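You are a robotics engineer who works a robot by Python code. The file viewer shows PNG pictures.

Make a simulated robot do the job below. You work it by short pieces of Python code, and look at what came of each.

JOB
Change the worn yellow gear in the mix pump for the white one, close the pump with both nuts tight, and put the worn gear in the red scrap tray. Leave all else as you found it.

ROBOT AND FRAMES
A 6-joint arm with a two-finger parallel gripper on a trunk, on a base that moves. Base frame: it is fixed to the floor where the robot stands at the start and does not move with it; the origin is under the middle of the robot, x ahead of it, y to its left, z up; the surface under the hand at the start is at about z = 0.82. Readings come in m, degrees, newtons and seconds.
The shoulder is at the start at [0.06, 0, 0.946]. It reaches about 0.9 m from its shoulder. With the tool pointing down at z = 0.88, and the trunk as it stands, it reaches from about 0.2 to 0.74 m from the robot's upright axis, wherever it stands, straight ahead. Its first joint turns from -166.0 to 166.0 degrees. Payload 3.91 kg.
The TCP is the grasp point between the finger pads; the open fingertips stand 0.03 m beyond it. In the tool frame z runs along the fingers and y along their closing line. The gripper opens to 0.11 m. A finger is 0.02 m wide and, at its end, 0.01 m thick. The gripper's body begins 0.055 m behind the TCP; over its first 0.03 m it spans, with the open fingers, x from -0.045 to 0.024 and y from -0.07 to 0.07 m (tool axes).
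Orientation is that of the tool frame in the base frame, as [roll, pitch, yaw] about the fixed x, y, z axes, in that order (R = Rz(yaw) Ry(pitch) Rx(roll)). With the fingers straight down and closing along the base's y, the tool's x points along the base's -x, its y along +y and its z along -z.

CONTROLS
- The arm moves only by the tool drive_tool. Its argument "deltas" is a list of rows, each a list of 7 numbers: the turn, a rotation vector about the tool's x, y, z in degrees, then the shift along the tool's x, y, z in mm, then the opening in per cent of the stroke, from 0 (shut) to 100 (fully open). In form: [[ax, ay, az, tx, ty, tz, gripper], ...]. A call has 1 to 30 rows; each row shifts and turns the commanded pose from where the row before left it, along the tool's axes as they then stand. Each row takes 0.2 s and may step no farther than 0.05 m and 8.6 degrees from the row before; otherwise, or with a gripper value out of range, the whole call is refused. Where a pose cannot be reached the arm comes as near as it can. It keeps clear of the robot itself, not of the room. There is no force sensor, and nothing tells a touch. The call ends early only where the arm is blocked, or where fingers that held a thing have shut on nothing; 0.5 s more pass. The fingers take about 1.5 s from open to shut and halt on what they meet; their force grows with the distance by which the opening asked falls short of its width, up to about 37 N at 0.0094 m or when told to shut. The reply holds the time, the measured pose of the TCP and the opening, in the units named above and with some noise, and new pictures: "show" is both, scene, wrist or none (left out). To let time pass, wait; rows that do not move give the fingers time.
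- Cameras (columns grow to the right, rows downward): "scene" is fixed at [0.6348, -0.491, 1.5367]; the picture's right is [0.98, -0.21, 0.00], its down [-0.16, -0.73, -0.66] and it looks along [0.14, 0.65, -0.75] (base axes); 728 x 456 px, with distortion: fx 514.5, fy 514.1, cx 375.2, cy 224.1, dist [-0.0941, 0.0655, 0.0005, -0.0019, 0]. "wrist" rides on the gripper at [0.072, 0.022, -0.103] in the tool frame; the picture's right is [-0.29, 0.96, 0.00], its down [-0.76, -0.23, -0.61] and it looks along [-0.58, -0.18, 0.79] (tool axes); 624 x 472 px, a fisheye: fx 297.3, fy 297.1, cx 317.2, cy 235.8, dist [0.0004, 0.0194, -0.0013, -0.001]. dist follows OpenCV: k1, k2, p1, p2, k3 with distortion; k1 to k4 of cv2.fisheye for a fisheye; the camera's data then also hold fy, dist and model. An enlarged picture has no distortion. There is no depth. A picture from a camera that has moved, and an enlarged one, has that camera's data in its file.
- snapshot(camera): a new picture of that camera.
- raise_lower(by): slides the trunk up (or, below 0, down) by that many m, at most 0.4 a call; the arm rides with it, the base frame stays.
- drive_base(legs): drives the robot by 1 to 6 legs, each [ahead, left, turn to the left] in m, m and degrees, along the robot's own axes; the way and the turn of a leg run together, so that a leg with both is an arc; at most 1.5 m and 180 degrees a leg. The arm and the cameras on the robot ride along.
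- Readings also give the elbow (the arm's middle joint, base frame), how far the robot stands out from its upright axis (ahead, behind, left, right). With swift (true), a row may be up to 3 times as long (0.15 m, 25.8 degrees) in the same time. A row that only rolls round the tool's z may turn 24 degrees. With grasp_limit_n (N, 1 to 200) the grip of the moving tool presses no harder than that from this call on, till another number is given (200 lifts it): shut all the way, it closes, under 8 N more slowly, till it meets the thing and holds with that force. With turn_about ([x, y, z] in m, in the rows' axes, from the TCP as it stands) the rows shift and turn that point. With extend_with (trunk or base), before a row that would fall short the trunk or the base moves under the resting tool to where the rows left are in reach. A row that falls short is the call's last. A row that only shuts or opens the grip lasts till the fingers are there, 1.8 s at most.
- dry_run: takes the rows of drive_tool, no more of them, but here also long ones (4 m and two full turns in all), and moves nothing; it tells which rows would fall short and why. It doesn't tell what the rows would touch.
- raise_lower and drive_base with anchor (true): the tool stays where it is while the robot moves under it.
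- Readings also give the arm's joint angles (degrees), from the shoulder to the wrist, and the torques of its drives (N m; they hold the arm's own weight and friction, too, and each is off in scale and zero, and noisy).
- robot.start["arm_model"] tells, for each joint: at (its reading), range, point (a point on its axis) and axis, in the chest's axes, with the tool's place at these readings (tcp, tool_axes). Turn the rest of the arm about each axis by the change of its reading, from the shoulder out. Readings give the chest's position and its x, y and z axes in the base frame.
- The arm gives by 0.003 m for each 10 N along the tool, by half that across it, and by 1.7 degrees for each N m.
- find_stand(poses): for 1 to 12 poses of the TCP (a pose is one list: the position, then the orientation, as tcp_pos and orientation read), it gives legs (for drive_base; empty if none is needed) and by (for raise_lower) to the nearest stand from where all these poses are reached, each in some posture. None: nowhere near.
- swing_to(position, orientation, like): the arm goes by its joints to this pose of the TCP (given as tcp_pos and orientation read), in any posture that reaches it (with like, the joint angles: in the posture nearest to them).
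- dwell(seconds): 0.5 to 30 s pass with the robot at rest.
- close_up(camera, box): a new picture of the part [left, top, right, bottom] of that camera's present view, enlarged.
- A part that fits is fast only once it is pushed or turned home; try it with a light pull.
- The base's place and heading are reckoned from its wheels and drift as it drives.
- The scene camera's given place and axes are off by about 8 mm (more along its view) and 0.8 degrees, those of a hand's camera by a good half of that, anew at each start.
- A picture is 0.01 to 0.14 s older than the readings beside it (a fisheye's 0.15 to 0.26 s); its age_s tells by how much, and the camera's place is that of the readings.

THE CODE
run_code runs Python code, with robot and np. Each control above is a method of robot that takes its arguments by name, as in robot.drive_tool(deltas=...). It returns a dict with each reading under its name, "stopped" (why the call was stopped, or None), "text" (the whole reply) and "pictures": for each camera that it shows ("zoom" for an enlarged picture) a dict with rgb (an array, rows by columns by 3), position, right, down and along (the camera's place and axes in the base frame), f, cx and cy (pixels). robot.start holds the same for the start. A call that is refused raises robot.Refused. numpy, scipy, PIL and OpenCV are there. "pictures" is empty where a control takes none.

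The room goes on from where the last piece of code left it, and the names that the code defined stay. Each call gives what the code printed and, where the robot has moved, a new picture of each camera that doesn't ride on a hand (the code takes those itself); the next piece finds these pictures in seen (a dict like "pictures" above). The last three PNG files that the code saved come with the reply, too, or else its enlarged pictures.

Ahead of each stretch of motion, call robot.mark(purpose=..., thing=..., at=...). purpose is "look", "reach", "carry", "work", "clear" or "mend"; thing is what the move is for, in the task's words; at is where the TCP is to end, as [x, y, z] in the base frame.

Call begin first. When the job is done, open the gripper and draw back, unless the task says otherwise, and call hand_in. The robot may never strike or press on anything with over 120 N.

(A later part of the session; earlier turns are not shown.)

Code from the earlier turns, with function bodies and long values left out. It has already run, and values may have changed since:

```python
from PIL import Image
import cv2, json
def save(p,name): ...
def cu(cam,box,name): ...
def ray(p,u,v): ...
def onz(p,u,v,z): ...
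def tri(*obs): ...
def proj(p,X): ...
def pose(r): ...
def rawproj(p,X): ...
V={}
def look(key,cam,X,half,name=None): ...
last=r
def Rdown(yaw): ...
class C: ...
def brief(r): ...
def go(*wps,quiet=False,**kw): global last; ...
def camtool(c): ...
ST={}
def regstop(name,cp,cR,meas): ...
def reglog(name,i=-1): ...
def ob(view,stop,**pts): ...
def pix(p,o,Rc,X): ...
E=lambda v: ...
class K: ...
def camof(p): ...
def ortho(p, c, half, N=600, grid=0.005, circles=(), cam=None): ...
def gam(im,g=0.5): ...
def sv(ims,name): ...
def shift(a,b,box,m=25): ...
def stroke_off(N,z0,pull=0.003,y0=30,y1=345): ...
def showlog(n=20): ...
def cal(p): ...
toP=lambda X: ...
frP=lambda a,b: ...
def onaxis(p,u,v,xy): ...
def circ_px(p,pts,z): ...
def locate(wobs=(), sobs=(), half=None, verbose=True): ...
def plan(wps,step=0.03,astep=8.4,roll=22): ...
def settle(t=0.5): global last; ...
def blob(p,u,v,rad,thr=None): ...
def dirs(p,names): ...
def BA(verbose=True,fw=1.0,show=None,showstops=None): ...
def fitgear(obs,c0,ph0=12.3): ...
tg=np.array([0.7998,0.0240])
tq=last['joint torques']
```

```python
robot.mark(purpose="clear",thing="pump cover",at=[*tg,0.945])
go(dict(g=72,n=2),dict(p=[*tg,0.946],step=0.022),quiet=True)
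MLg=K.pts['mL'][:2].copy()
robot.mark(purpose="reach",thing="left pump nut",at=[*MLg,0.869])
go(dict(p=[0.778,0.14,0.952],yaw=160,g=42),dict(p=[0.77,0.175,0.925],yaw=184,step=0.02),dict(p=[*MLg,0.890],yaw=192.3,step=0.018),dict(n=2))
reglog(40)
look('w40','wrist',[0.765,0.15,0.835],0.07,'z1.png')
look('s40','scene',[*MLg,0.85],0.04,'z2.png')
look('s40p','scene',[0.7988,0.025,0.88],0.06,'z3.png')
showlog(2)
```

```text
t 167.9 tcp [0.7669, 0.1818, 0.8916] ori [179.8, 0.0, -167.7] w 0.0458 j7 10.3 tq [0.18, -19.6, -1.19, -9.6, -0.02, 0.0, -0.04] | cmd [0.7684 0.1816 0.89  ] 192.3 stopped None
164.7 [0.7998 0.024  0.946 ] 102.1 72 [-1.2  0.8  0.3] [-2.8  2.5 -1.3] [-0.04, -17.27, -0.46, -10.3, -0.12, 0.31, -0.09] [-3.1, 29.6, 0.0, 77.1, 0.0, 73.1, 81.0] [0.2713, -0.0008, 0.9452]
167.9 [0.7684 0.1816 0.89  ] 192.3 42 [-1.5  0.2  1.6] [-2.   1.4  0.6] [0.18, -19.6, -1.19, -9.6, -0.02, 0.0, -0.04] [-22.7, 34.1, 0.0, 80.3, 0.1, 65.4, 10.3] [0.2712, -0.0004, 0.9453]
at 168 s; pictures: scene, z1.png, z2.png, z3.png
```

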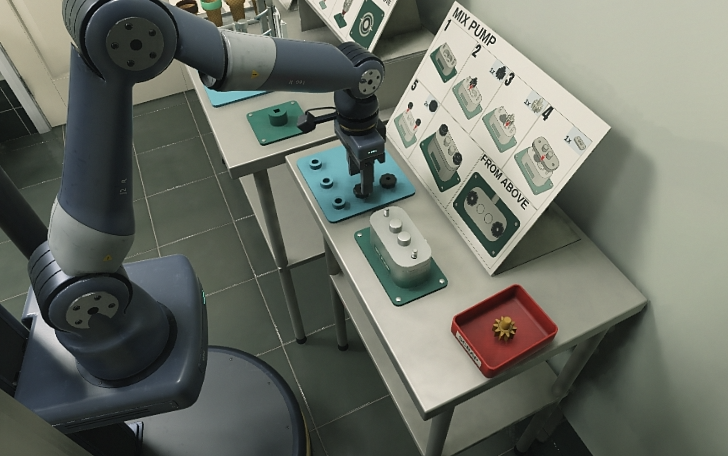

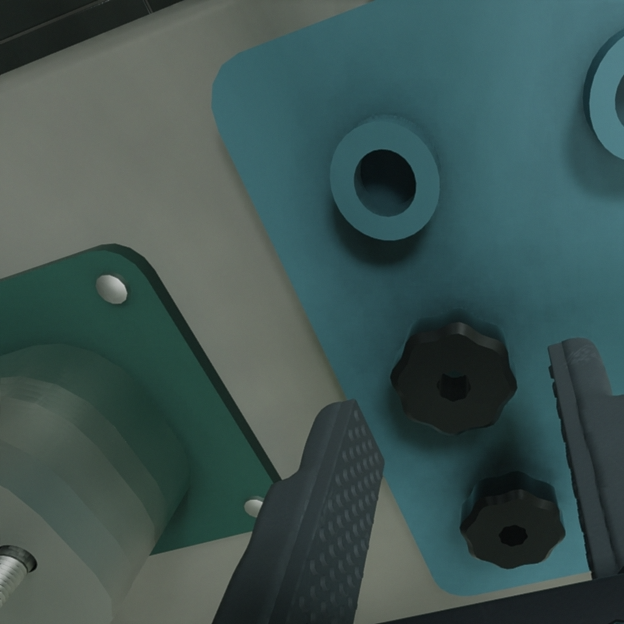

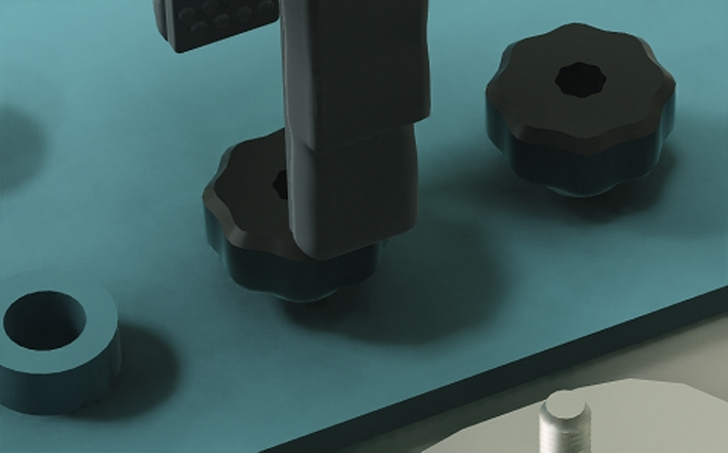

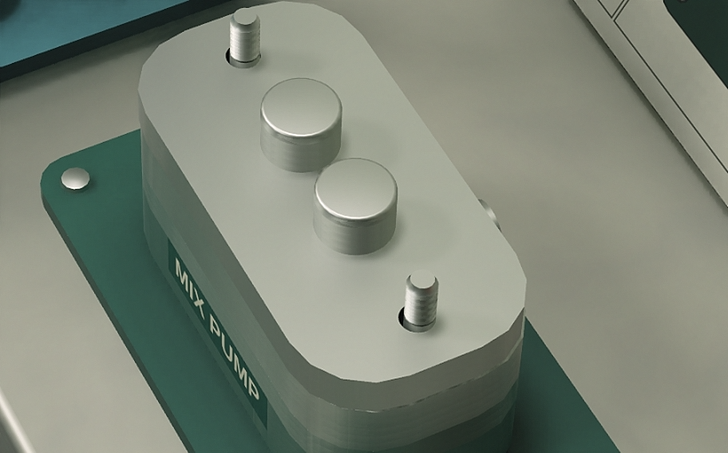

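```python
ST[40]['p']=ST[40]['p']+[-0.0015,0.0008,0.001]
ob('w40',40,sFL=(111.5,289),r1=(385,183.5),mL=(454.5,386),mR=(513.5,535))
ob('s40','s',mR=(580.5,79.5),r1=(44.5,320.5),stL=(566,404)); ob('s30','s',mR=(502,338))
BA(False,showstops=[40],show=['mL','mR','stL','stR','bL','bR'])
P,R,_=K.S[40]; d=R.T@(K.pts['mL']-P); print('nut in tool',d)
assert np.hypot(d[0],d[1])<0.004
C.p=P.copy(); MLg=K.pts['mL'][:2].copy()
go(dict(p=[*MLg,0.876],step=0.008,g=38),dict(p=[*MLg,0.8688],step=0.004),dict(g=0,n=2))
SL=K.pts['stL'][:2].copy(); SR=K.pts['stR'][:2].copy()
robot.mark(purpose="carry",thing="left pump nut onto its stud",at=[*SL,0.931])
go(dict(p=[*MLg,0.885],step=0.017),dict(p=[0.772,0.165,0.945],yaw=234),dict(p=[0.787,0.082,0.962],yaw=326),dict(p=[*SL,0.957],yaw=349.8),dict(p=[*SL,0.947],step=0.005),dict(n=2))
reglog(41)
look('w41p','wrist',[0.795,0.05,0.87],0.08,'z1.png')
look('w41','wrist',[*SL,0.905],0.03,'z2.png')
look('s41','scene',[*SL,0.91],0.04,'z3.png')
showlog(2)
```

```text
cost 108.90847524952261 mount [ 0.002   0.0034 -0.0005] [-0.0367 -0.1478 -0.5012] sd [0.0004 0.0003 0.0008] scene [ 0.0119  0.0018 -0.015 ] [-0.0271  0.7559 -0.8317] 
off [ 0.0001 -0.0001 -0.0001] [0.0824 0.0577 0.0877] 0.009655321034915955 0.02997450407305474 0.0008972765696305652
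40 [0.7672 0.1833 0.8911] [0.0002 0.0009 0.0002] [ 0.0523 -0.0228 -0.1109]
bL [0.7959 0.0401 0.8971] [0.0002 0.0003 0.0008]
bR [0.8025 0.0104 0.8972] [0.0002 0.0003 0.0008]
mL [0.7684 0.1813 0.8476] [0.0002 0.0003 0.0008]
mR [0.822  0.195  0.8474] [0.0003 0.0004 0.0009]
stL [0.7887 0.0729 0.8997] [0.0002 0.0002 0.0008]
stR [ 0.8098 -0.023   0.8994] [0.0002 0.0003 0.0008]
nut in tool [-0.0007 -0.0022  0.0434]
t 169.8 tcp [0.768, 0.1804, 0.869] ori [180.0, -0.2, -167.7] w 0.029 j7 10.1 tq [0.84, -20.14, -0.18, -10.1, -0.1, 0.16, -0.11] | cmd [0.7684 0.1813 0.8688] 192.3 stopped None
t 174.7 tcp [0.7882, 0.0726, 0.9465] ori [-180.0, -0.2, -10.2] w 0.029 j7 -160.9 tq [0.41, -19.44, -1.16, -10.96, 0.05, 0.21, -0.22] | cmd [0.7887 0.0729 0.947 ] 349.8 stopped None
169.8 [0.7684 0.1813 0.8688] 192.3 0 [-0.4 -0.9  0.2] [-0.4 -0.6 -0.9] [0.84, -20.14, -0.18, -10.1, -0.1, 0.16, -0.11] [-22.4, 36.1, 0.0, 81.7, 0.0, 62.3, 10.1] [0.2713, -0.0004, 0.9453]
174.7 [0.7887 0.0729 0.947 ] 349.8 0 [-0.5 -0.3 -0.5] [ 0.1 -0.3 -1.8] [0.41, -19.44, -1.16, -10.96, 0.05, 0.21, -0.22] [-9.0, 28.9, 0.0, 78.0, 0.0, 73.0, -160.9] [0.2712, -0.0007, 0.9453]
at 175 s; pictures: scene, z1.png, z2.png, z3.png
```

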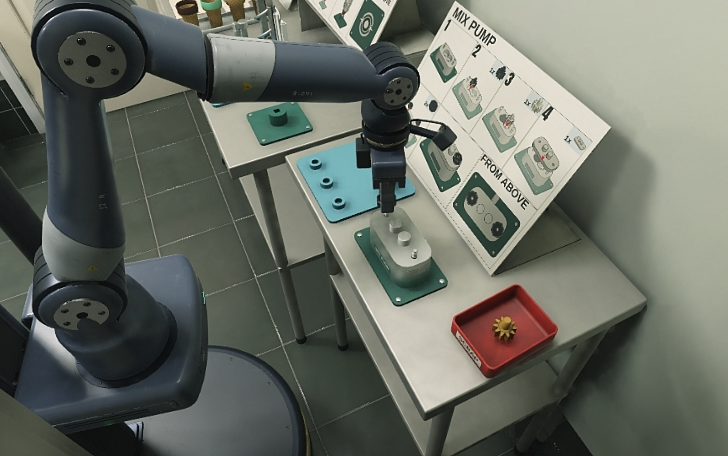

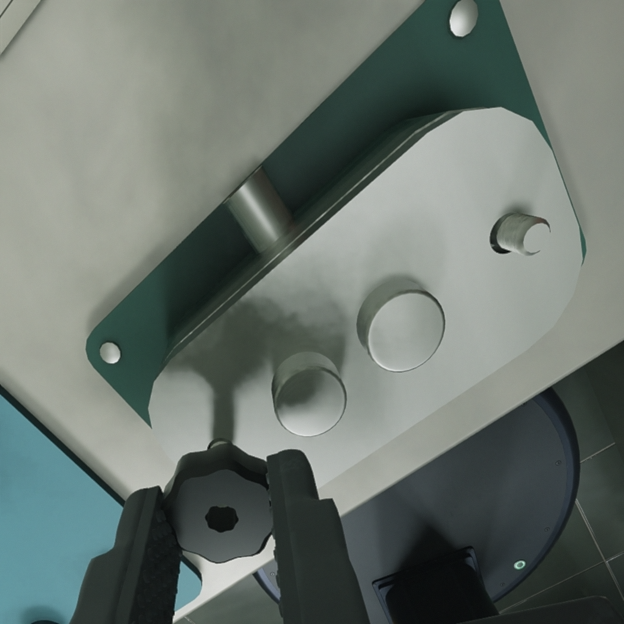

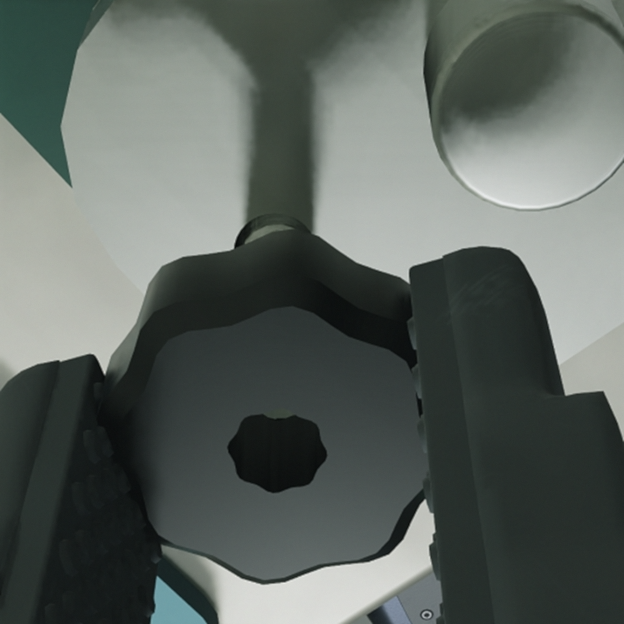

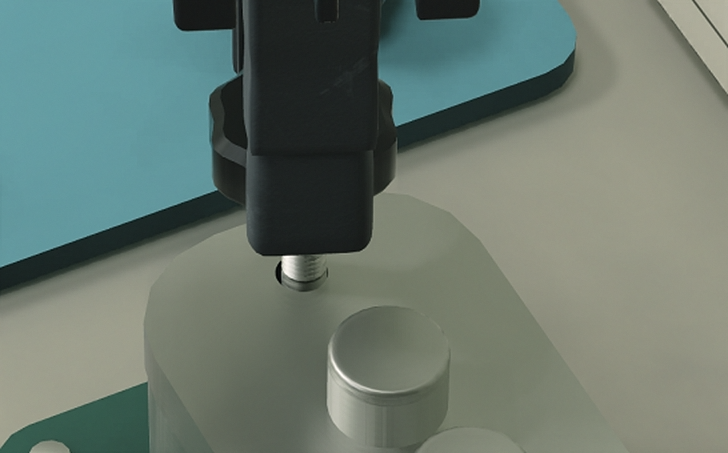

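```python
P,R=locate([('w41p','sBL',(110,352.5)),('w41p','sBR',(463.5,18)),('w41p','stR',(537,238))])
def nutpts(c,ph,dz,rl,rv):
    a=np.radians(np.arange(0,360,3.)); r_=(rl+rv)/2+(rl-rv)/2*np.cos(8*(a-np.radians(ph)))
    return np.c_[c[0]+r_*np.cos(a),c[1]+r_*np.sin(a),np.full(len(a),c[2]-dz)]
def over(p,curves,z=1.5):
    im=np.ascontiguousarray(cv2.resize(gam(np.asarray(p['rgb']),0.6),None,fx=z,fy=z,interpolation=cv2.INTER_CUBIC))
    for X in curves:
        uv=(pix(p,*camof(p),X)+0.5)*z-0.5; cv2.polylines(im,[(uv*16).astype(np.int32)],True,(255,0,0),1,cv2.LINE_AA,4)
    return im
def match(a,box,b):
    A=cv2.cvtColor(gam(np.asarray(a['rgb'])),cv2.COLOR_RGB2GRAY);B=cv2.cvtColor(gam(np.asarray(b['rgb'])),cv2.COLOR_RGB2GRAY)
    l,t,r_,bo=box; c=cv2.matchTemplate(B,A[t:bo,l:r_],cv2.TM_CCOEFF_NORMED); y,x=np.unravel_index(c.argmax(),c.shape); return x-l,y-t,c.max()
for z in (0.924,0.925,0.926):
    X=onz(cal(V['w41']),277.5,452.5,z); print(X,X[:2]-SL,R.T@(X-P),pix(V['s41'],K.so,K.sR,X))
X=onz(cal(V['w41']),277.5,452.5,P[2]-0.021)
ph=349.8+22.5
Image.fromarray(over(V['s41'],[nutpts(X,ph,0.0016,0.0165,0.015),nutpts(X,ph,0.012,0.0165,0.015)],3)[100:850,500:1300]).save('z1.png')
X0=np.array([*SL,0.9055])
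Image.fromarray(over(V['sL0'],[nutpts(X0,ph,0.0016,0.0165,0.015),nutpts(X0,ph,0.012,0.0165,0.015)],3)[250:1000,480:1280]).save('z2.png')
```

```text
actual [0.7882 0.0724 0.9463] minus cmd mm [-0.47 -0.56 -0.69] rot [-0.02 -0.1  -0.03] res [-0.1  0.4  0.5 -0.2 -0.   0.2]
Traceback (most recent call last):
  File "code71", line 15, in <module>
    X=onz(cal(V['w41']),277.5,452.5,z); print(X,X[:2]-SL,R.T@(X-P),pix(V['s41'],K.so,K.sR,X))
          ~~~^^^^^^^^^^
  File "code24", line 3, in cal
    o,Rc=camof(p); q=dict(p); q['position']=o; q['right'],q['down'],q['along']=Rc.T; return q
         ~~~~~^^^
  File "code12", line 8, in camof
    else: P,R=p['tool']
              ~^^^^^^^^
KeyError: 'tool'
at 175 s; pictures: none, as the robot has not moved
```

```python
V['w41']['tool']=(P,R)
for z in (0.924,0.925,0.926):
    X=onz(cal(V['w41']),277.5,452.5,z); print(X,X[:2]-SL,R.T@(X-P),pix(V['s41'],K.so,K.sR,X))
X=onz(cal(V['w41']),277.5,452.5,P[2]-0.021)
ph=349.8+22.5
Image.fromarray(over(V['s41'],[nutpts(X,ph,0.0016,0.0165,0.015),nutpts(X,ph,0.012,0.0165,0.015)],3)[100:850,500:1300]).save('z1.png')
X0=np.array([*SL,0.9055])
Image.fromarray(over(V['sL0'],[nutpts(X0,ph,0.0016,0.0165,0.015),nutpts(X0,ph,0.012,0.0165,0.015)],3)[250:1000,480:1280]).save('z2.png')
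```

```text
[0.7871 0.073  0.924 ] [-0.0016  0.0001] [-0.0012 -0.0004  0.0223] [295.5913 116.3797]
[0.7877 0.0727 0.925 ] [-0.001  -0.0002] [-0.0006 -0.0002  0.0213] [299.1529 113.0135]
[0.7882 0.0724 0.926 ] [-0.0005 -0.0006] [ 0.     -0.      0.0203] [302.7219 109.6402]
at 175 s; pictures: z1.png, z2.png
```

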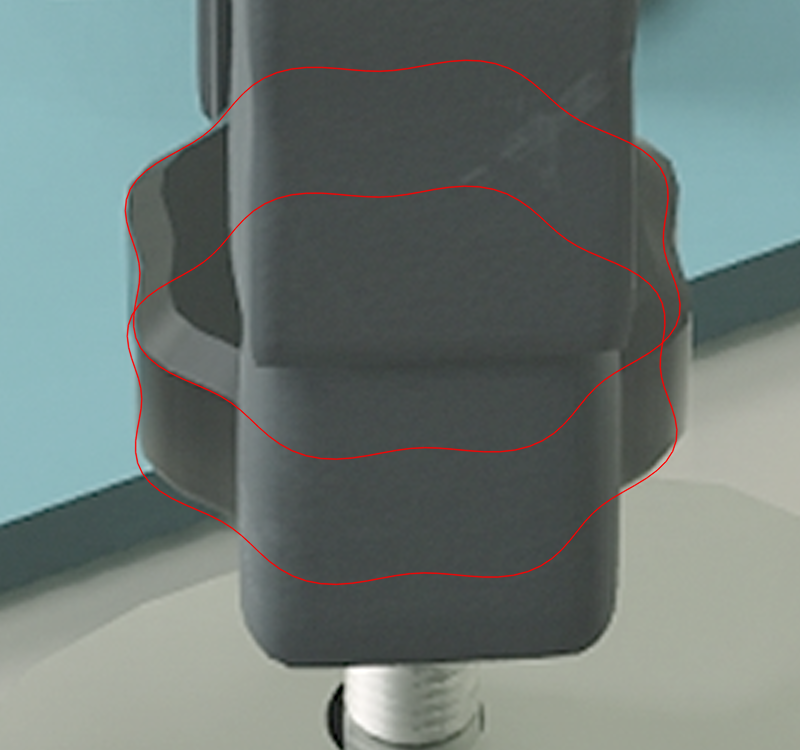

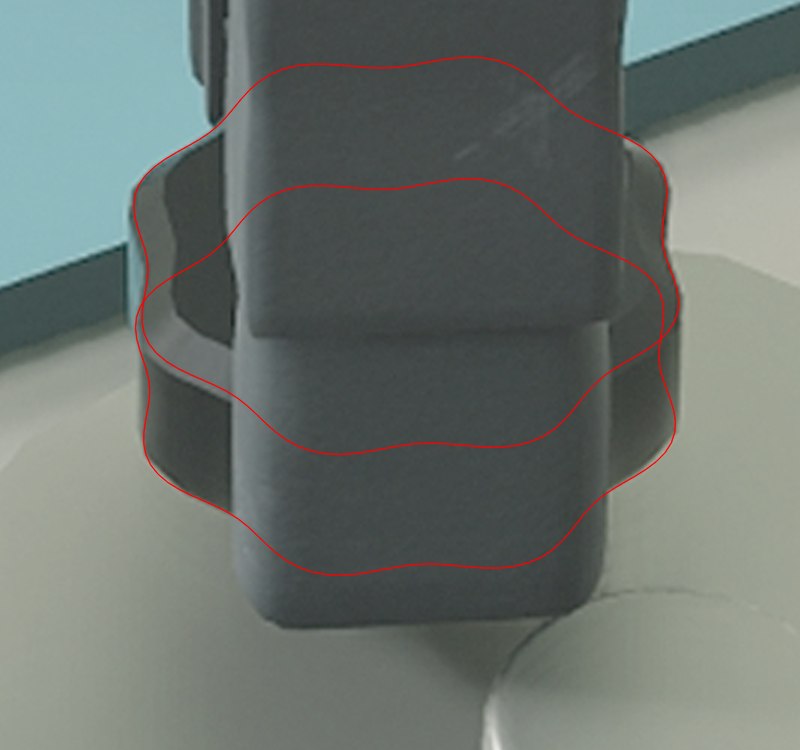

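```python
C.p=P.copy(); NL=np.array([0.7886,0.0729])
go(dict(p=[*NL,0.9440],n=1),dict(p=[*NL,0.9375],step=0.0022))
tq=last['joint torques']; print(tq[1]+tq[3])
if tq[1]+tq[3]<-26:
    go(dict(p=[*NL,0.9287],step=0.003),dict(n=1))
look('w42p','wrist',[0.795,0.05,0.87],0.08,'z1.png')
look('w42','wrist',[*NL,0.905],0.03,'z2.png')
look('s42','scene',[0.79,0.07,0.905],0.04,'z3.png')
print(shift(V['sL0'],V['s42'],(207,165,234,255),m=45))
showlog(2)
```

```text
t 175.9 tcp [0.7904, 0.0721, 0.9384] ori [-180.0, -0.2, -10.2] w 0.029 j7 -160.8 tq [0.59, -19.41, 0.33, -10.11, -0.12, 0.19, -0.12] | cmd [0.7886 0.0729 0.9375] 349.8 stopped None
-29.52
t 176.7 tcp [0.7886, 0.0739, 0.9304] ori [-180.0, -0.1, -10.2] w 0.029 j7 -160.8 tq [0.85, -18.35, -0.26, -10.45, -0.28, -0.02, -0.18] | cmd [0.7886 0.0729 0.9287] 349.8 stopped None
(np.float64(0.1703178435564041), np.float64(-15.151240170001984), np.float32(0.99045455))
175.9 [0.7886 0.0729 0.9375] 349.8 0 [ 1.8 -0.8  0.9] [-0.3 -0.4 -0.7] [0.59, -19.41, 0.33, -10.11, -0.12, 0.19, -0.12] [-9.0, 29.5, 0.0, 78.8, 0.0, 71.6, -160.8] [0.2713, -0.0007, 0.9452]
176.7 [0.7886 0.0729 0.9287] 349.8 0 [0.  1.  1.7] [-0.6  1.5  1.3] [0.85, -18.35, -0.26, -10.45, -0.28, -0.02, -0.18] [-9.1, 30.1, 0.0, 79.3, 0.1, 70.5, -160.8] [0.2711, -0.0006, 0.9453]
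at 177 s; pictures: scene, z1.png, z2.png, z3.png
```

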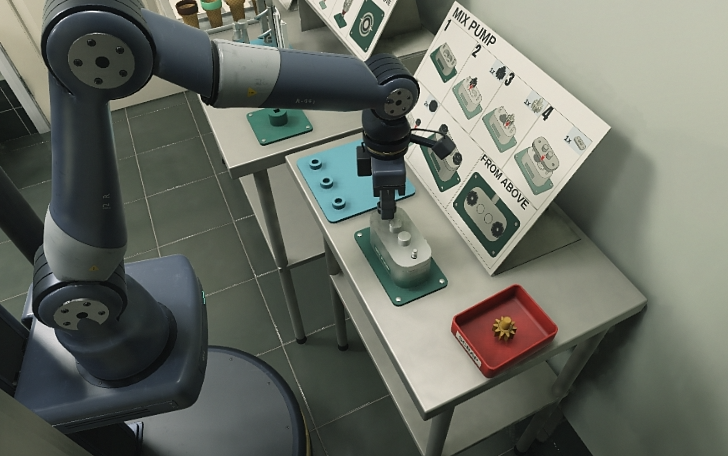

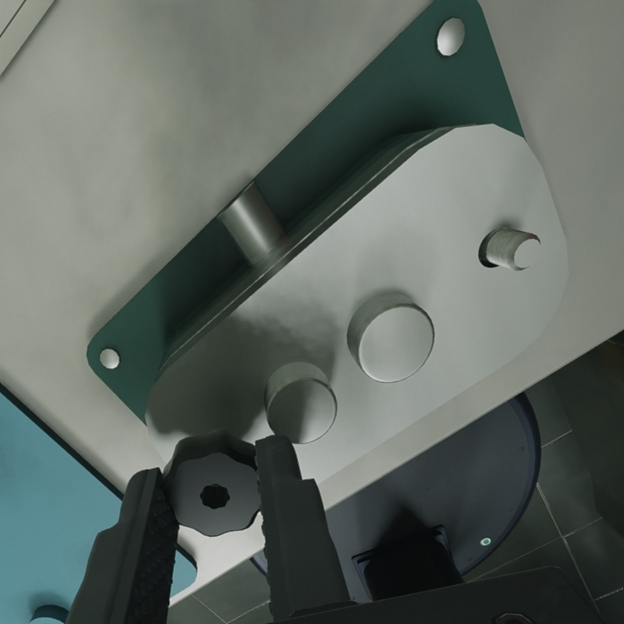

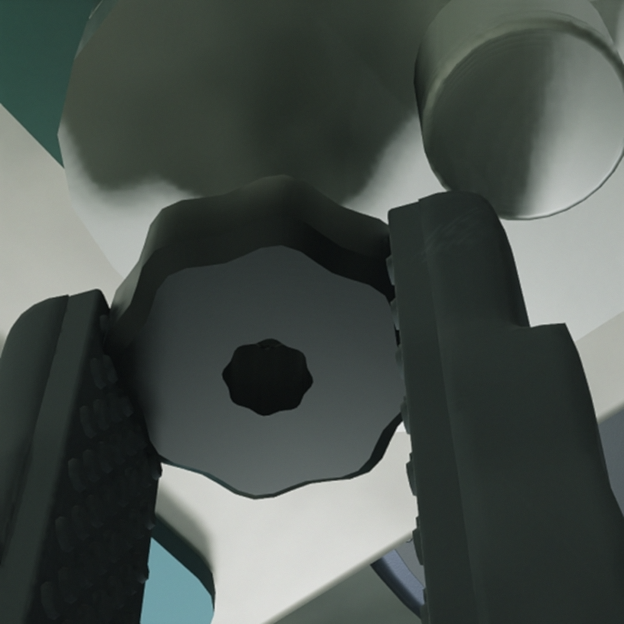

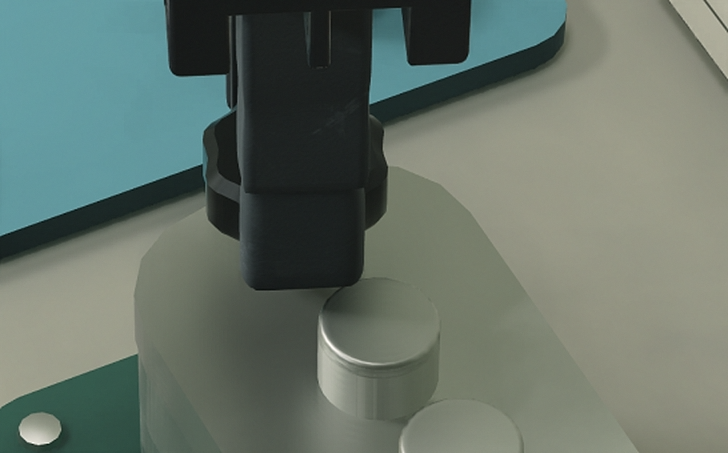

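```python
robot.mark(purpose="work",thing="left pump nut (screw on)",at=[*NL,0.9285])
def regrip(N,z0,y):
    go(dict(p=[*N,z0],g=38,n=2),dict(n=1),dict(yaw=y,astep=22.6),dict(g=0,n=2))
go(dict(p=[*NL,0.9278],yaw=34.8,astep=21))
regrip(NL,0.9298,349.8)
cur=look('sx','scene',[0.79,0.07,0.905],0.04,'z3.png')
s=shift(V['sL0'],cur,(207,165,234,255),m=45); print(s,'above tight',1.1-s[1]/3.78, 'finger',shift(V['sL0'],cur,(240,200,365,298)))
look('wx','wrist',[*NL,0.905],0.03,'z2.png')
showlog(2)
```

```text
t 180.1 tcp [0.7888, 0.0717, 0.929] ori [180.0, -0.1, 35.0] w 0.029 j7 154.1 tq [2.06, -17.96, -1.21, -11.05, -0.28, -0.1, -0.11] | cmd [0.7886 0.0729 0.9278] 34.8 stopped None
t 184.8 tcp [0.7889, 0.0718, 0.9303] ori [-179.9, -0.3, -10.0] w 0.029 j7 -161.0 tq [1.04, -19.83, -0.16, -10.3, -0.37, 0.67, -0.19] | cmd [0.7886 0.0729 0.9298] 349.8 stopped None
(np.float64(-0.12046761810779572), np.float64(-10.797520071268082), np.float32(0.9922433)) above tight 3.9564867913407626 finger (np.float64(6.172330558300018), np.float64(-1.85604690015316), np.float32(0.9611631))
180.1 [0.7886 0.0729 0.9278] 34.8 0 [ 0.2 -1.2  1.2] [ 0.9  1.7 -0.3] [2.06, -17.96, -1.21, -11.05, -0.28, -0.1, -0.11] [-9.0, 30.2, 0.0, 79.4, 0.1, 70.3, 154.1] [0.2704, -0.0, 0.9453]
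184.8 [0.7886 0.0729 0.9298] 349.8 0 [ 0.3 -1.1  0.5] [ 1.9  0.3 -0.8] [1.04, -19.83, -0.16, -10.3, -0.37, 0.67, -0.19] [-9.0, 30.0, 0.0, 79.5, 0.1, 70.1, -161.0] [0.2708, -0.0, 0.9452]
at 185 s; pictures: scene, z3.png, z2.png
```

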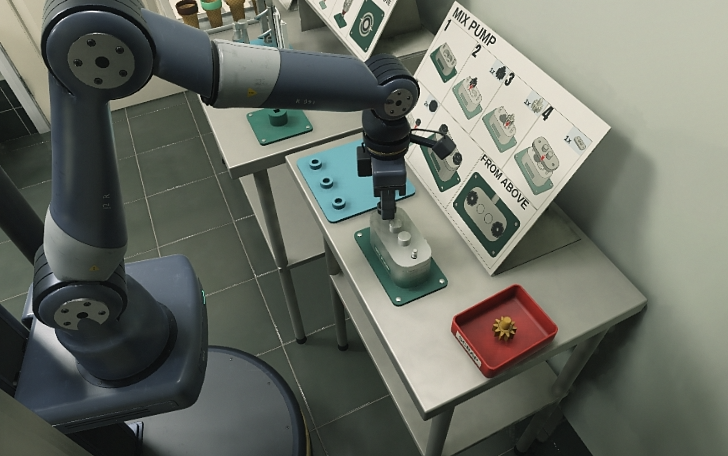

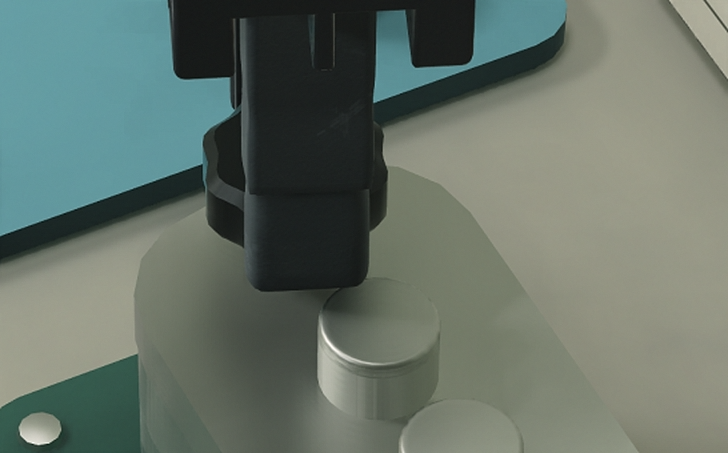

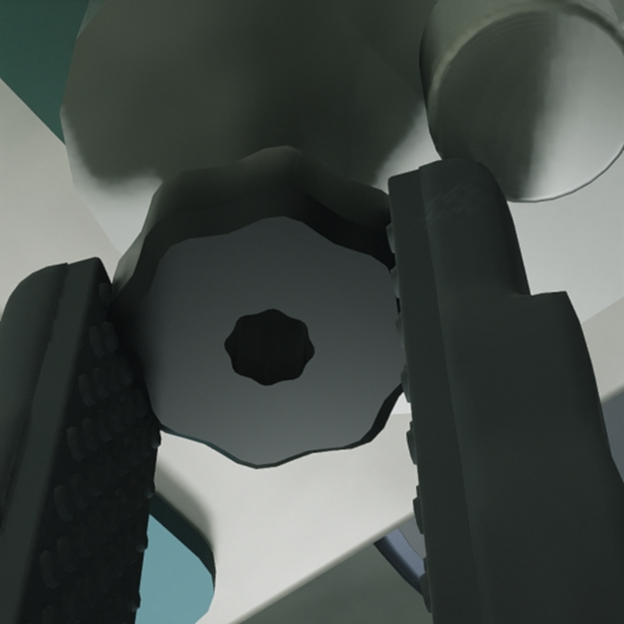

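```python
h=3.96; z0=0.9298
for i in range(3):
    go(dict(p=[*C.p[:2],z0-0.0011],yaw=34.8,astep=22.6),quiet=True)
    NL=np.array([0.7881,0.0729]); z0=0.9296
    regrip(NL,z0,349.8)
    cur=look('sx','scene',[0.79,0.07,0.905],0.04,'z3.png')
    s=shift(V['sL0'],cur,(207,165,234,255),m=45); h2=1.1-s[1]/3.78; print(s,'above tight',h2, 'finger',shift(V['sL0'],cur,(240,200,365,298)))
    if abs(h-h2-1.1)>0.35: break
    h=h2
look('wx','wrist',[*NL,0.905],0.03,'z2.png')
showlog(6)
```

```text
t 193.0 tcp [0.7878, 0.0718, 0.9305] ori [179.9, 0.0, -10.0] w 0.029 j7 -161.0 tq [0.04, -17.97, -0.57, -8.57, -0.28, 0.98, -0.16] | cmd [0.7881 0.0729 0.9296] 349.8 stopped None
(np.float64(-0.3300973176956177), np.float64(-6.572394609451294), np.float32(0.98961323)) above tight 2.8387287326590727 finger (np.float64(-0.6537536084651947), np.float64(-2.093835085630417), np.float32(0.976052))
t 201.2 tcp [0.7884, 0.0723, 0.9303] ori [-180.0, -0.2, -10.0] w 0.029 j7 -161.0 tq [0.64, -19.93, -0.1, -9.71, -0.35, 0.59, -0.07] | cmd [0.7881 0.0729 0.9296] 349.8 stopped None
(np.float64(-0.3300895392894745), np.float64(-2.503673791885376), np.float32(0.9889556)) above tight 1.7623475639908404 finger (np.float64(3.5270624458789825), np.float64(-0.7505793124437332), np.float32(0.9755025))
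t 209.4 tcp [0.7889, 0.0723, 0.9298] ori [180.0, 0.0, -10.1] w 0.029 j7 -160.9 tq [0.77, -19.66, -0.1, -10.31, -0.01, 0.34, -0.09] | cmd [0.7881 0.0729 0.9296] 349.8 stopped None
(np.float64(0.27198436856269836), np.float64(1.6255066692829132), np.float32(0.99154574)) above tight 0.669971780612986 finger (np.float64(5.705949455499649), np.float64(-1.9309650510549545), np.float32(0.9784573))
188.1 [0.7886 0.0729 0.9287] 34.8 0 [0.6 0.4 0. ] [-0.4  2.8 -1.1] [0.87, -19.9, -0.43, -10.55, -0.24, 0.33, -0.05] [-9.0, 30.2, 0.0, 79.4, 0.3, 70.2, 154.0] [0.2707, -0.0001, 0.9453]
193.0 [0.7881 0.0729 0.9296] 349.8 0 [-0.3 -1.1  0.9] [0.7 0.2 0.1] [0.04, -17.97, -0.57, -8.57, -0.28, 0.98, -0.16] [-9.1, 30.0, 0.0, 79.4, 0.0, 70.5, -161.0] [0.2709, -0.0001, 0.9453]
196.3 [0.7881 0.0729 0.9285] 34.8 0 [ 0.4 -0.1  1.4] [ 0.3 -0.3 -0.9] [0.32, -18.96, -0.11, -9.76, 0.49, 0.12, -0.07] [-9.1, 30.1, 0.0, 79.5, -0.1, 70.4, 154.3] [0.2708, -0.0003, 0.9453]
201.2 [0.7881 0.0729 0.9296] 349.8 0 [ 0.3 -0.6  0.7] [ 0.4  1.  -1.1] [0.64, -19.93, -0.1, -9.71, -0.35, 0.59, -0.07] [-9.0, 30.0, 0.0, 79.5, 0.1, 70.2, -161.0] [0.2708, -0.0001, 0.9452]
204.4 [0.7881 0.0729 0.9285] 34.8 0 [ 0.3 -1.  -0.1] [ 1.  -0.   0.4] [0.03, -20.21, -0.58, -9.59, -0.27, 0.72, -0.16] [-9.0, 30.2, 0.0, 79.4, 0.2, 70.4, 154.0] [0.2709, -0.0001, 0.9453]
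209.4 [0.7881 0.0729 0.9296] 349.8 0 [ 0.8 -0.6  0.2] [ 1.1  0.5 -0.7] [0.77, -19.66, -0.1, -10.31, -0.01, 0.34, -0.09] [-9.1, 30.2, 0.0, 79.3, 0.0, 70.5, -160.9] [0.2708, -0.0002, 0.9452]
at 209 s; pictures: scene, z3.png, z2.png
```

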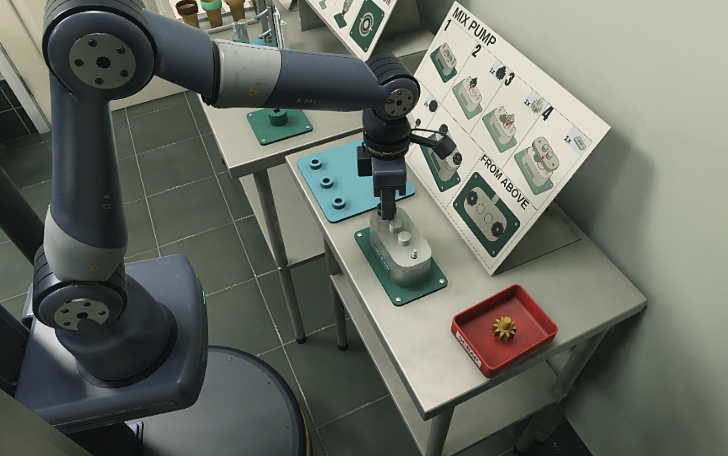

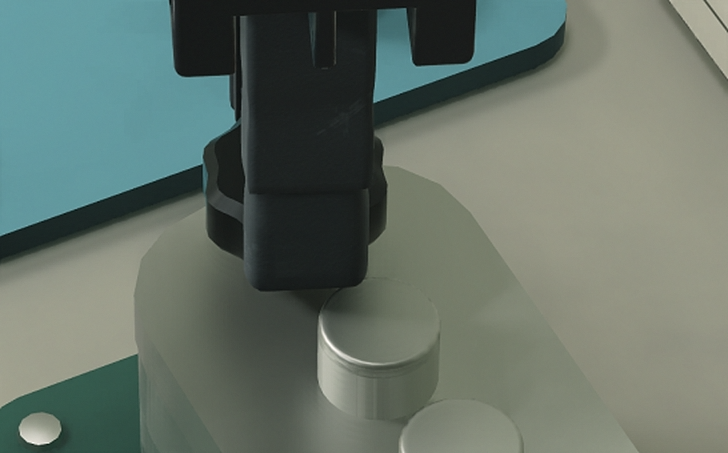

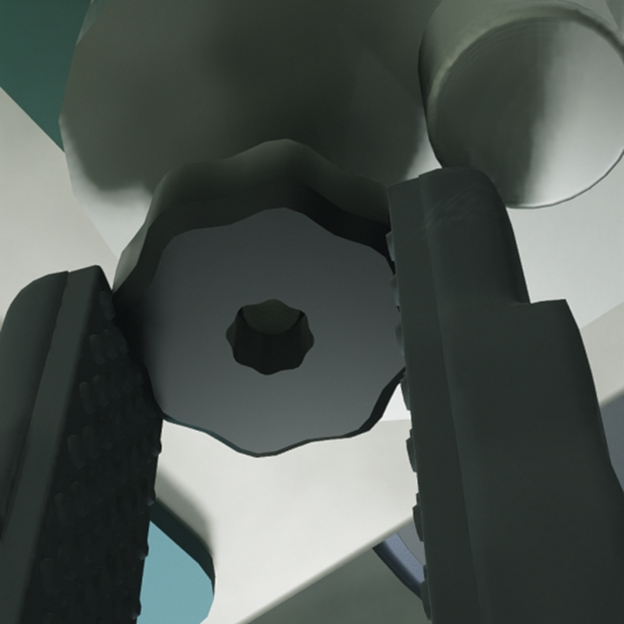

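```python
go(dict(p=[*NL,0.9290],yaw=190,astep=20))
for i in range(6):
    go(dict(yaw=C.yaw-10,astep=5))
    if abs(last['joint torques'][6]+0.15)>0.5 or last['grip_width']>0.0300: break
cur=look('sx','scene',[0.79,0.07,0.905],0.04,'z3.png')
look('wx','wrist',[*NL,0.905],0.03,'z2.png')
```

```text
t 211.6 tcp [0.7884, 0.0726, 0.9289] ori [180.0, 0.0, -170.1] w 0.029 j7 -0.9 tq [1.44, -19.06, -0.05, -11.7, -0.43, -0.22, -0.1] | cmd [0.7881 0.0729 0.929 ] 190.0 stopped None
t 212.3 tcp [0.7884, 0.0727, 0.9289] ori [180.0, -0.1, 179.9] w 0.029 j7 9.2 tq [0.2, -19.11, -0.43, -11.11, 0.45, 0.47, 0.08] | cmd [0.7881 0.0729 0.929 ] 180.0 stopped None
t 213.0 tcp [0.7884, 0.0728, 0.9288] ori [-180.0, 0.0, 170.0] w 0.029 j7 19.0 tq [0.99, -19.12, -0.63, -9.78, -0.21, 0.72, -0.07] | cmd [0.7881 0.0729 0.929 ] 170.0 stopped None
t 213.6 tcp [0.7885, 0.0729, 0.9288] ori [-179.9, -0.1, 160.4] w 0.029 j7 28.7 tq [0.0, -18.97, 0.23, -11.63, 0.26, -0.27, 0.06] | cmd [0.7881 0.0729 0.929 ] 160.0 stopped None
t 214.4 tcp [0.7886, 0.0729, 0.9288] ori [-179.9, -0.2, 150.5] w 0.029 j7 38.5 tq [1.24, -18.94, -0.11, -11.43, -0.07, -0.3, 0.32] | cmd [0.7881 0.0729 0.929 ] 150.0 stopped None
t 215.4 tcp [0.7884, 0.0731, 0.9288] ori [-179.9, 0.2, 140.8] w 0.0294 j7 48.4 tq [1.03, -19.68, -1.62, -10.31, 0.24, 0.51, 0.49] | cmd [0.7881 0.0729 0.929 ] 140.0 stopped None
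at 215 s; pictures: scene, z3.png, z2.png
```

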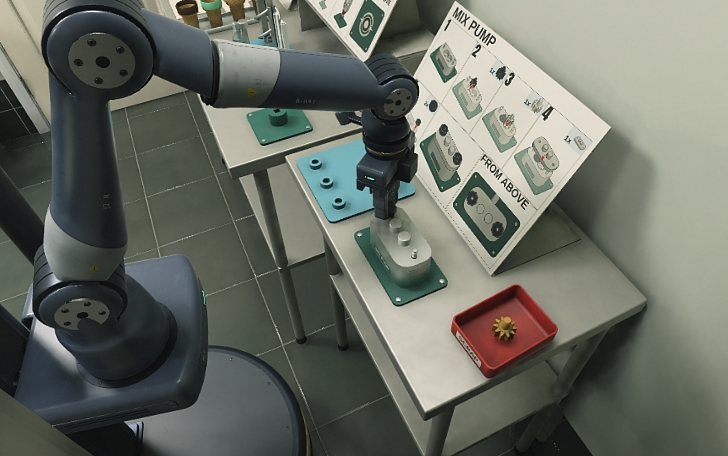

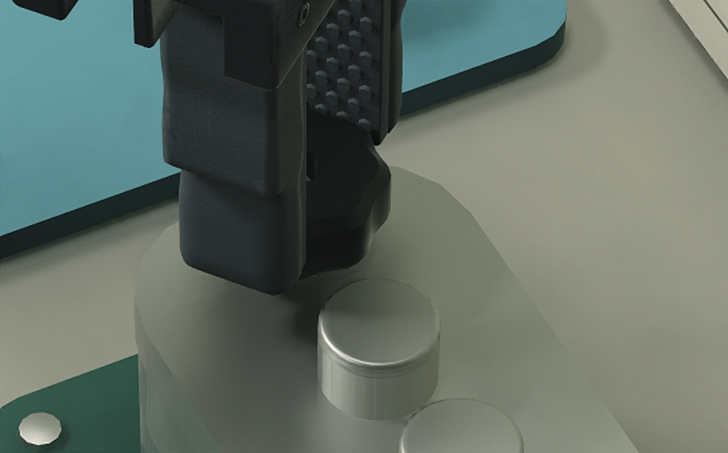

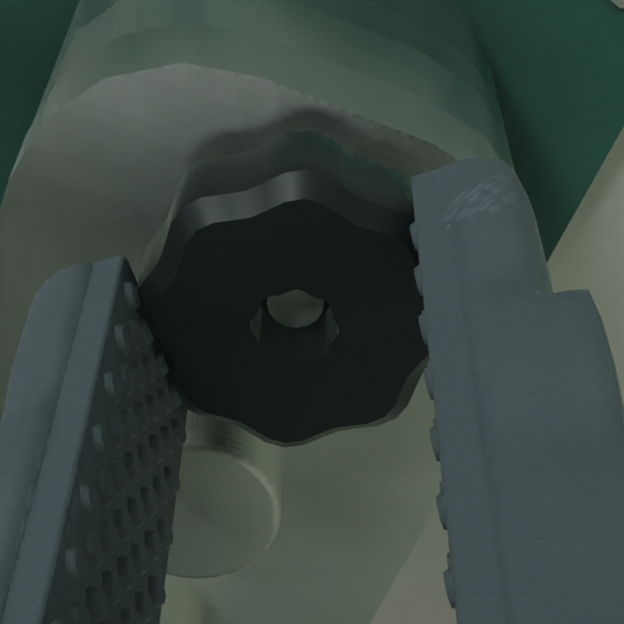

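```python
go(dict(yaw=135,astep=2.5))
look('wx','wrist',[*NL,0.905],0.03)
robot.mark(purpose="clear",thing="left pump nut",at=[*NL,0.95])
go(dict(g=42,n=3),dict(p=[*NL,0.948],step=0.02),quiet=True)
MRg=K.pts['mR'][:2].copy()
robot.mark(purpose="reach",thing="right pump nut",at=[*MRg,0.869])
go(dict(p=[0.81,0.155,0.95],yaw=168),dict(p=[0.82,0.19,0.925],yaw=184.5,step=0.025),dict(p=[*MRg,0.890],yaw=192.3,step=0.018),dict(n=2))
reglog(50)
look('w50','wrist',[0.79,0.16,0.835],0.075,'z1.png')
look('s50','scene',[*MRg,0.85],0.04,'z2.png')
look('s50p','scene',[0.79,0.065,0.91],0.045,'z3.png')
showlog(2)
```

```text
t 216.1 tcp [0.7874, 0.0729, 0.9304] ori [180.0, 0.3, 136.0] w 0.0294 j7 53.2 tq [1.41, -19.23, -1.49, -10.12, 0.17, 0.83, 0.56] | cmd [0.7881 0.0729 0.929 ] 135.0 stopped None
t 220.1 tcp [0.8233, 0.1964, 0.8894] ori [179.9, 0.1, -167.5] w 0.046 j7 9.1 tq [1.28, -23.04, -1.05, -10.24, -0.07, 0.09, -0.18] | cmd [0.8219 0.195  0.89  ] 192.3 stopped None
218.1 [0.7881 0.0729 0.948 ] 135.0 42 [ 0.2 -1.8  2.5] [ 0.6 -0.7  0.4] [1.47, -17.77, 0.36, -11.09, -0.01, 0.19, -0.11] [-9.1, 28.7, 0.0, 77.7, -0.1, 73.4, 54.1] [0.2707, -0.0002, 0.9452]
220.1 [0.8219 0.195  0.89  ] 192.3 42 [ 1.4  1.4 -0.6] [ 0.6 -0.3 -2.3] [1.28, -23.04, -1.05, -10.24, -0.07, 0.09, -0.18] [-21.7, 42.2, 0.0, 67.2, 0.1, 70.5, 9.1] [0.2708, 0.0001, 0.9453]
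at 220 s; pictures: scene, z1.png, z2.png, z3.png
```

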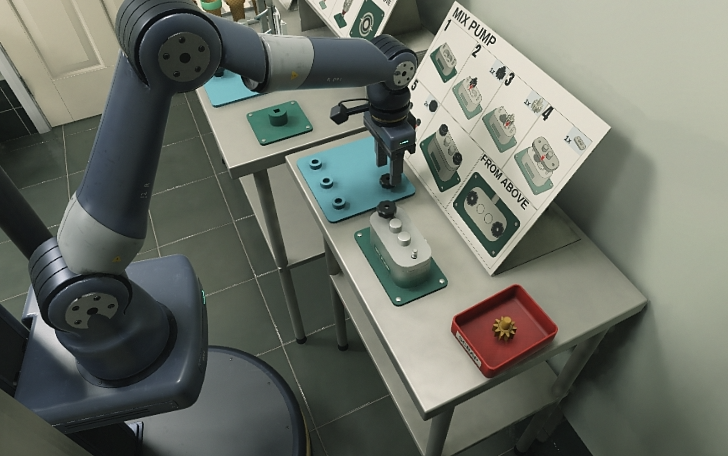

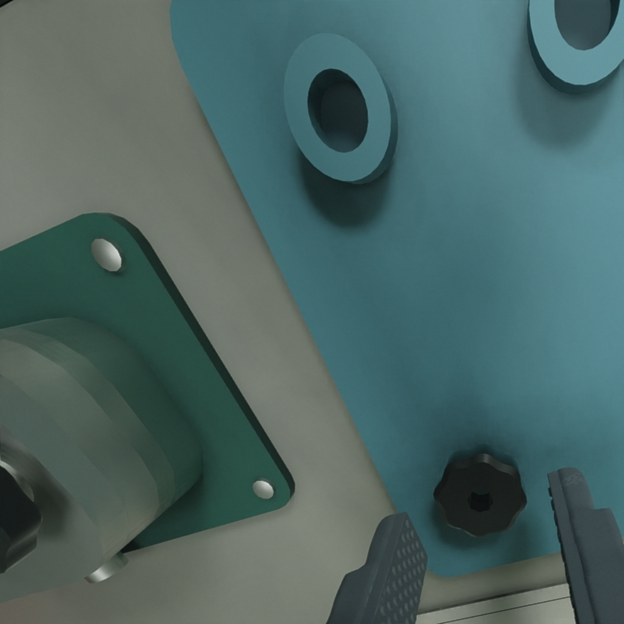

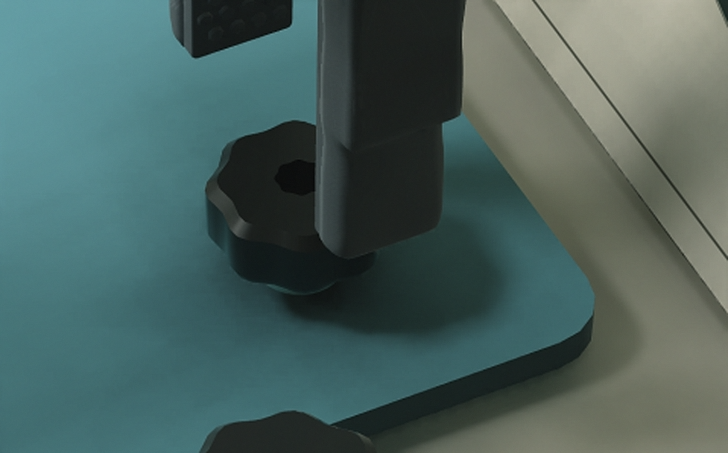

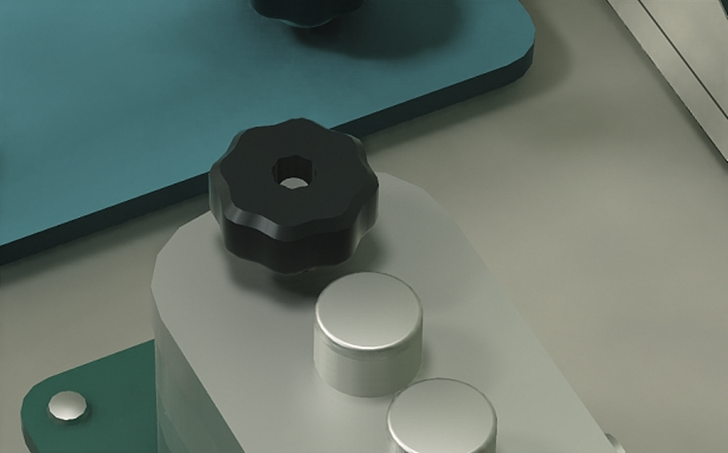

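```python
P,R=locate([('w50','sFL',(106.5,254.5)),('w50','sBL',(263,489.5)),('w50','r1',(338,112)),('w50','mR',(481.5,501))],[('s50',(1,1),(193,58)),('s50',(-1,1),(292,26))])
d=R.T@(K.pts['mR']-P); print('nut in tool',d)
assert np.hypot(d[0],d[1])<0.004
C.p=P.copy()
go(dict(p=[*MRg,0.876],step=0.008,g=38),dict(p=[*MRg,0.8688],step=0.004),dict(g=0,n=2))
robot.mark(purpose="carry",thing="right pump nut onto its stud",at=[*SR,0.931])
go(dict(p=[*MRg,0.885],step=0.017),dict(p=[0.823,0.17,0.948],yaw=226),dict(p=[0.82,0.10,0.965],yaw=268),dict(p=[0.811,-0.012,0.964],yaw=326.5),dict(p=[*SR,0.957],yaw=343),dict(p=[*SR,0.9475],yaw=345,step=0.005),dict(n=2))
reglog(51)
look('w51p','wrist',[0.80,0.01,0.87],0.085,'z1.png')
look('w51','wrist',[*SR,0.91],0.03,'z2.png')
look('s51','scene',[*SR,0.91],0.04,'z3.png')
showlog(2)
```

```text
actual [0.8226 0.1961 0.8886] minus cmd mm [ 0.62  1.08 -1.36] rot [0.06 0.01 0.07] res [-0.4 -0.5 -0.4 -0.1  1.3 -0.1 -0.4 -0.3 -0.   0.2 -0.5 -0.1]
nut in tool [ 0.0008 -0.001   0.0412]
t 221.9 tcp [0.8222, 0.1941, 0.8709] ori [-180.0, -0.3, -167.4] w 0.0288 j7 9.0 tq [0.73, -22.89, -0.87, -10.07, -0.16, 0.28, -0.18] | cmd [0.822  0.1949 0.8688] 192.3 stopped None
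t 226.8 tcp [0.8089, -0.0233, 0.9509] ori [179.9, 0.1, -15.3] w 0.0288 j7 -167.7 tq [1.52, -19.59, -0.31, -10.53, -0.14, 0.29, -0.09] | cmd [ 0.8098 -0.0229  0.9475] 345.0 stopped None
221.9 [0.822  0.1949 0.8688] 192.3 0 [ 0.2 -0.8  2.1] [-0.5 -1.3  0.9] [0.73, -22.89, -0.87, -10.07, -0.16, 0.28, -0.18] [-21.6, 43.5, 0.0, 68.7, 0.0, 67.9, 9.0] [0.2708, 0.0001, 0.9452]
226.8 [ 0.8098 -0.0229  0.9475] 345.0 0 [-0.9 -0.4  3.4] [ 0.1 -0.7  1.9] [1.52, -19.59, -0.31, -10.53, -0.14, 0.29, -0.09] [2.8, 31.1, 0.0, 74.1, 0.0, 74.8, -167.7] [0.2707, -0.0004, 0.9453]
at 227 s; pictures: scene, z1.png, z2.png, z3.png
```

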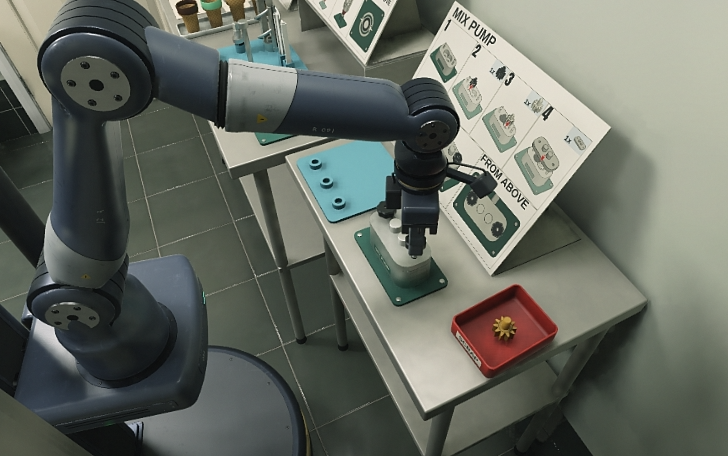

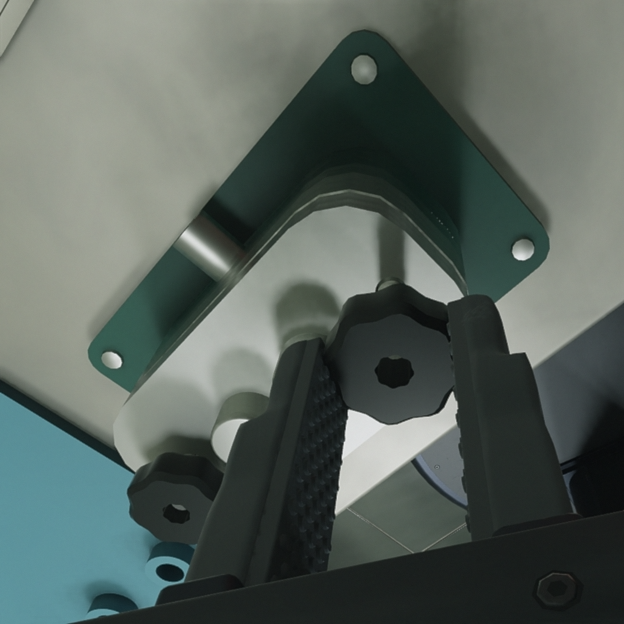

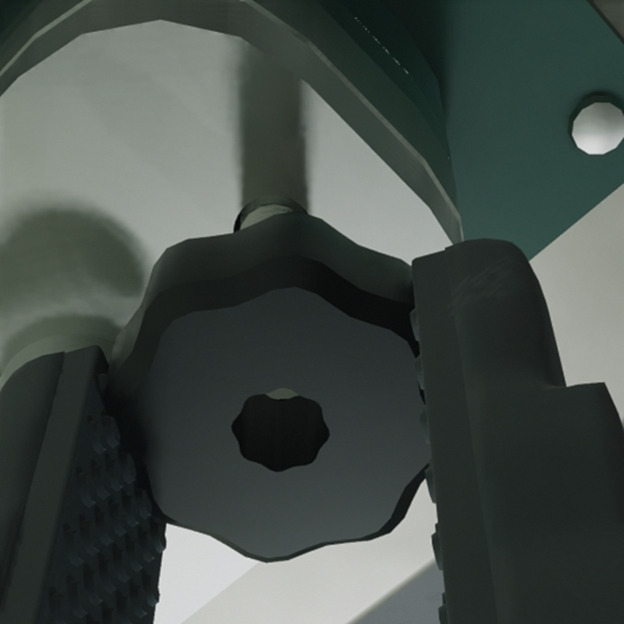

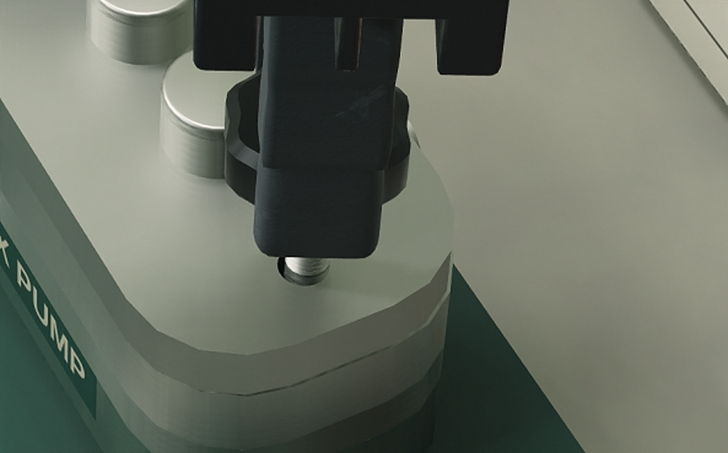

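```python
P,R=locate([('w51p','sBL',(111.5,359.5)),('w51p','sBR',(364,69)),('w51p','sFR',(523,249.5)),('w51p','nL',(176,513.5)),('w51p','r1',(169.5,572.5)),('w51','sFR',(598,128.5))])
for z in (0.927,0.928,0.929,0.93):
    X=onz(cal(V['w51']),280.5,430.5,z); print(X,X[:2]-SR,R.T@(X-P),pix(V['s51'],K.so,K.sR,X-[0,0,0.0016]))
X=onz(cal(V['w51']),280.5,430.5,P[2]-0.0225)
ph=345+22.5
Image.fromarray(over(V['s51'],[nutpts(X,ph,0.0016,0.0166,0.0153),nutpts(X,ph,0.012,0.0166,0.0153)],3)[100:850,550:1350]).save('z1.png'); print(X)
```

```text
actual [ 0.809  -0.0241  0.9501] minus cmd mm [-0.84 -1.17  2.61] rot [-0.05  0.07 -0.17] res [-0.1  0.4  0.1  0.5 -0.1 -0.1  0.3  0.3 -0.3  0.2  0.4 -0.5]
[ 0.8086 -0.0238  0.927 ] [-0.0012 -0.0008] [-0.0004 -0.0002  0.0231] [312.6696 123.9308]
[ 0.8091 -0.0242  0.928 ] [-0.0007 -0.0012] [ 0.0002 -0.      0.0221] [316.3686 121.2157]
[ 0.8097 -0.0245  0.929 ] [-0.0001 -0.0015] [0.0008 0.0002 0.0211] [320.0764 118.4942]
[ 0.8102 -0.0249  0.93  ] [ 0.0004 -0.0019] [0.0014 0.0004 0.0201] [323.7929 115.7663]
[ 0.8089 -0.024   0.9276]
at 227 s; pictures: z1.png
```

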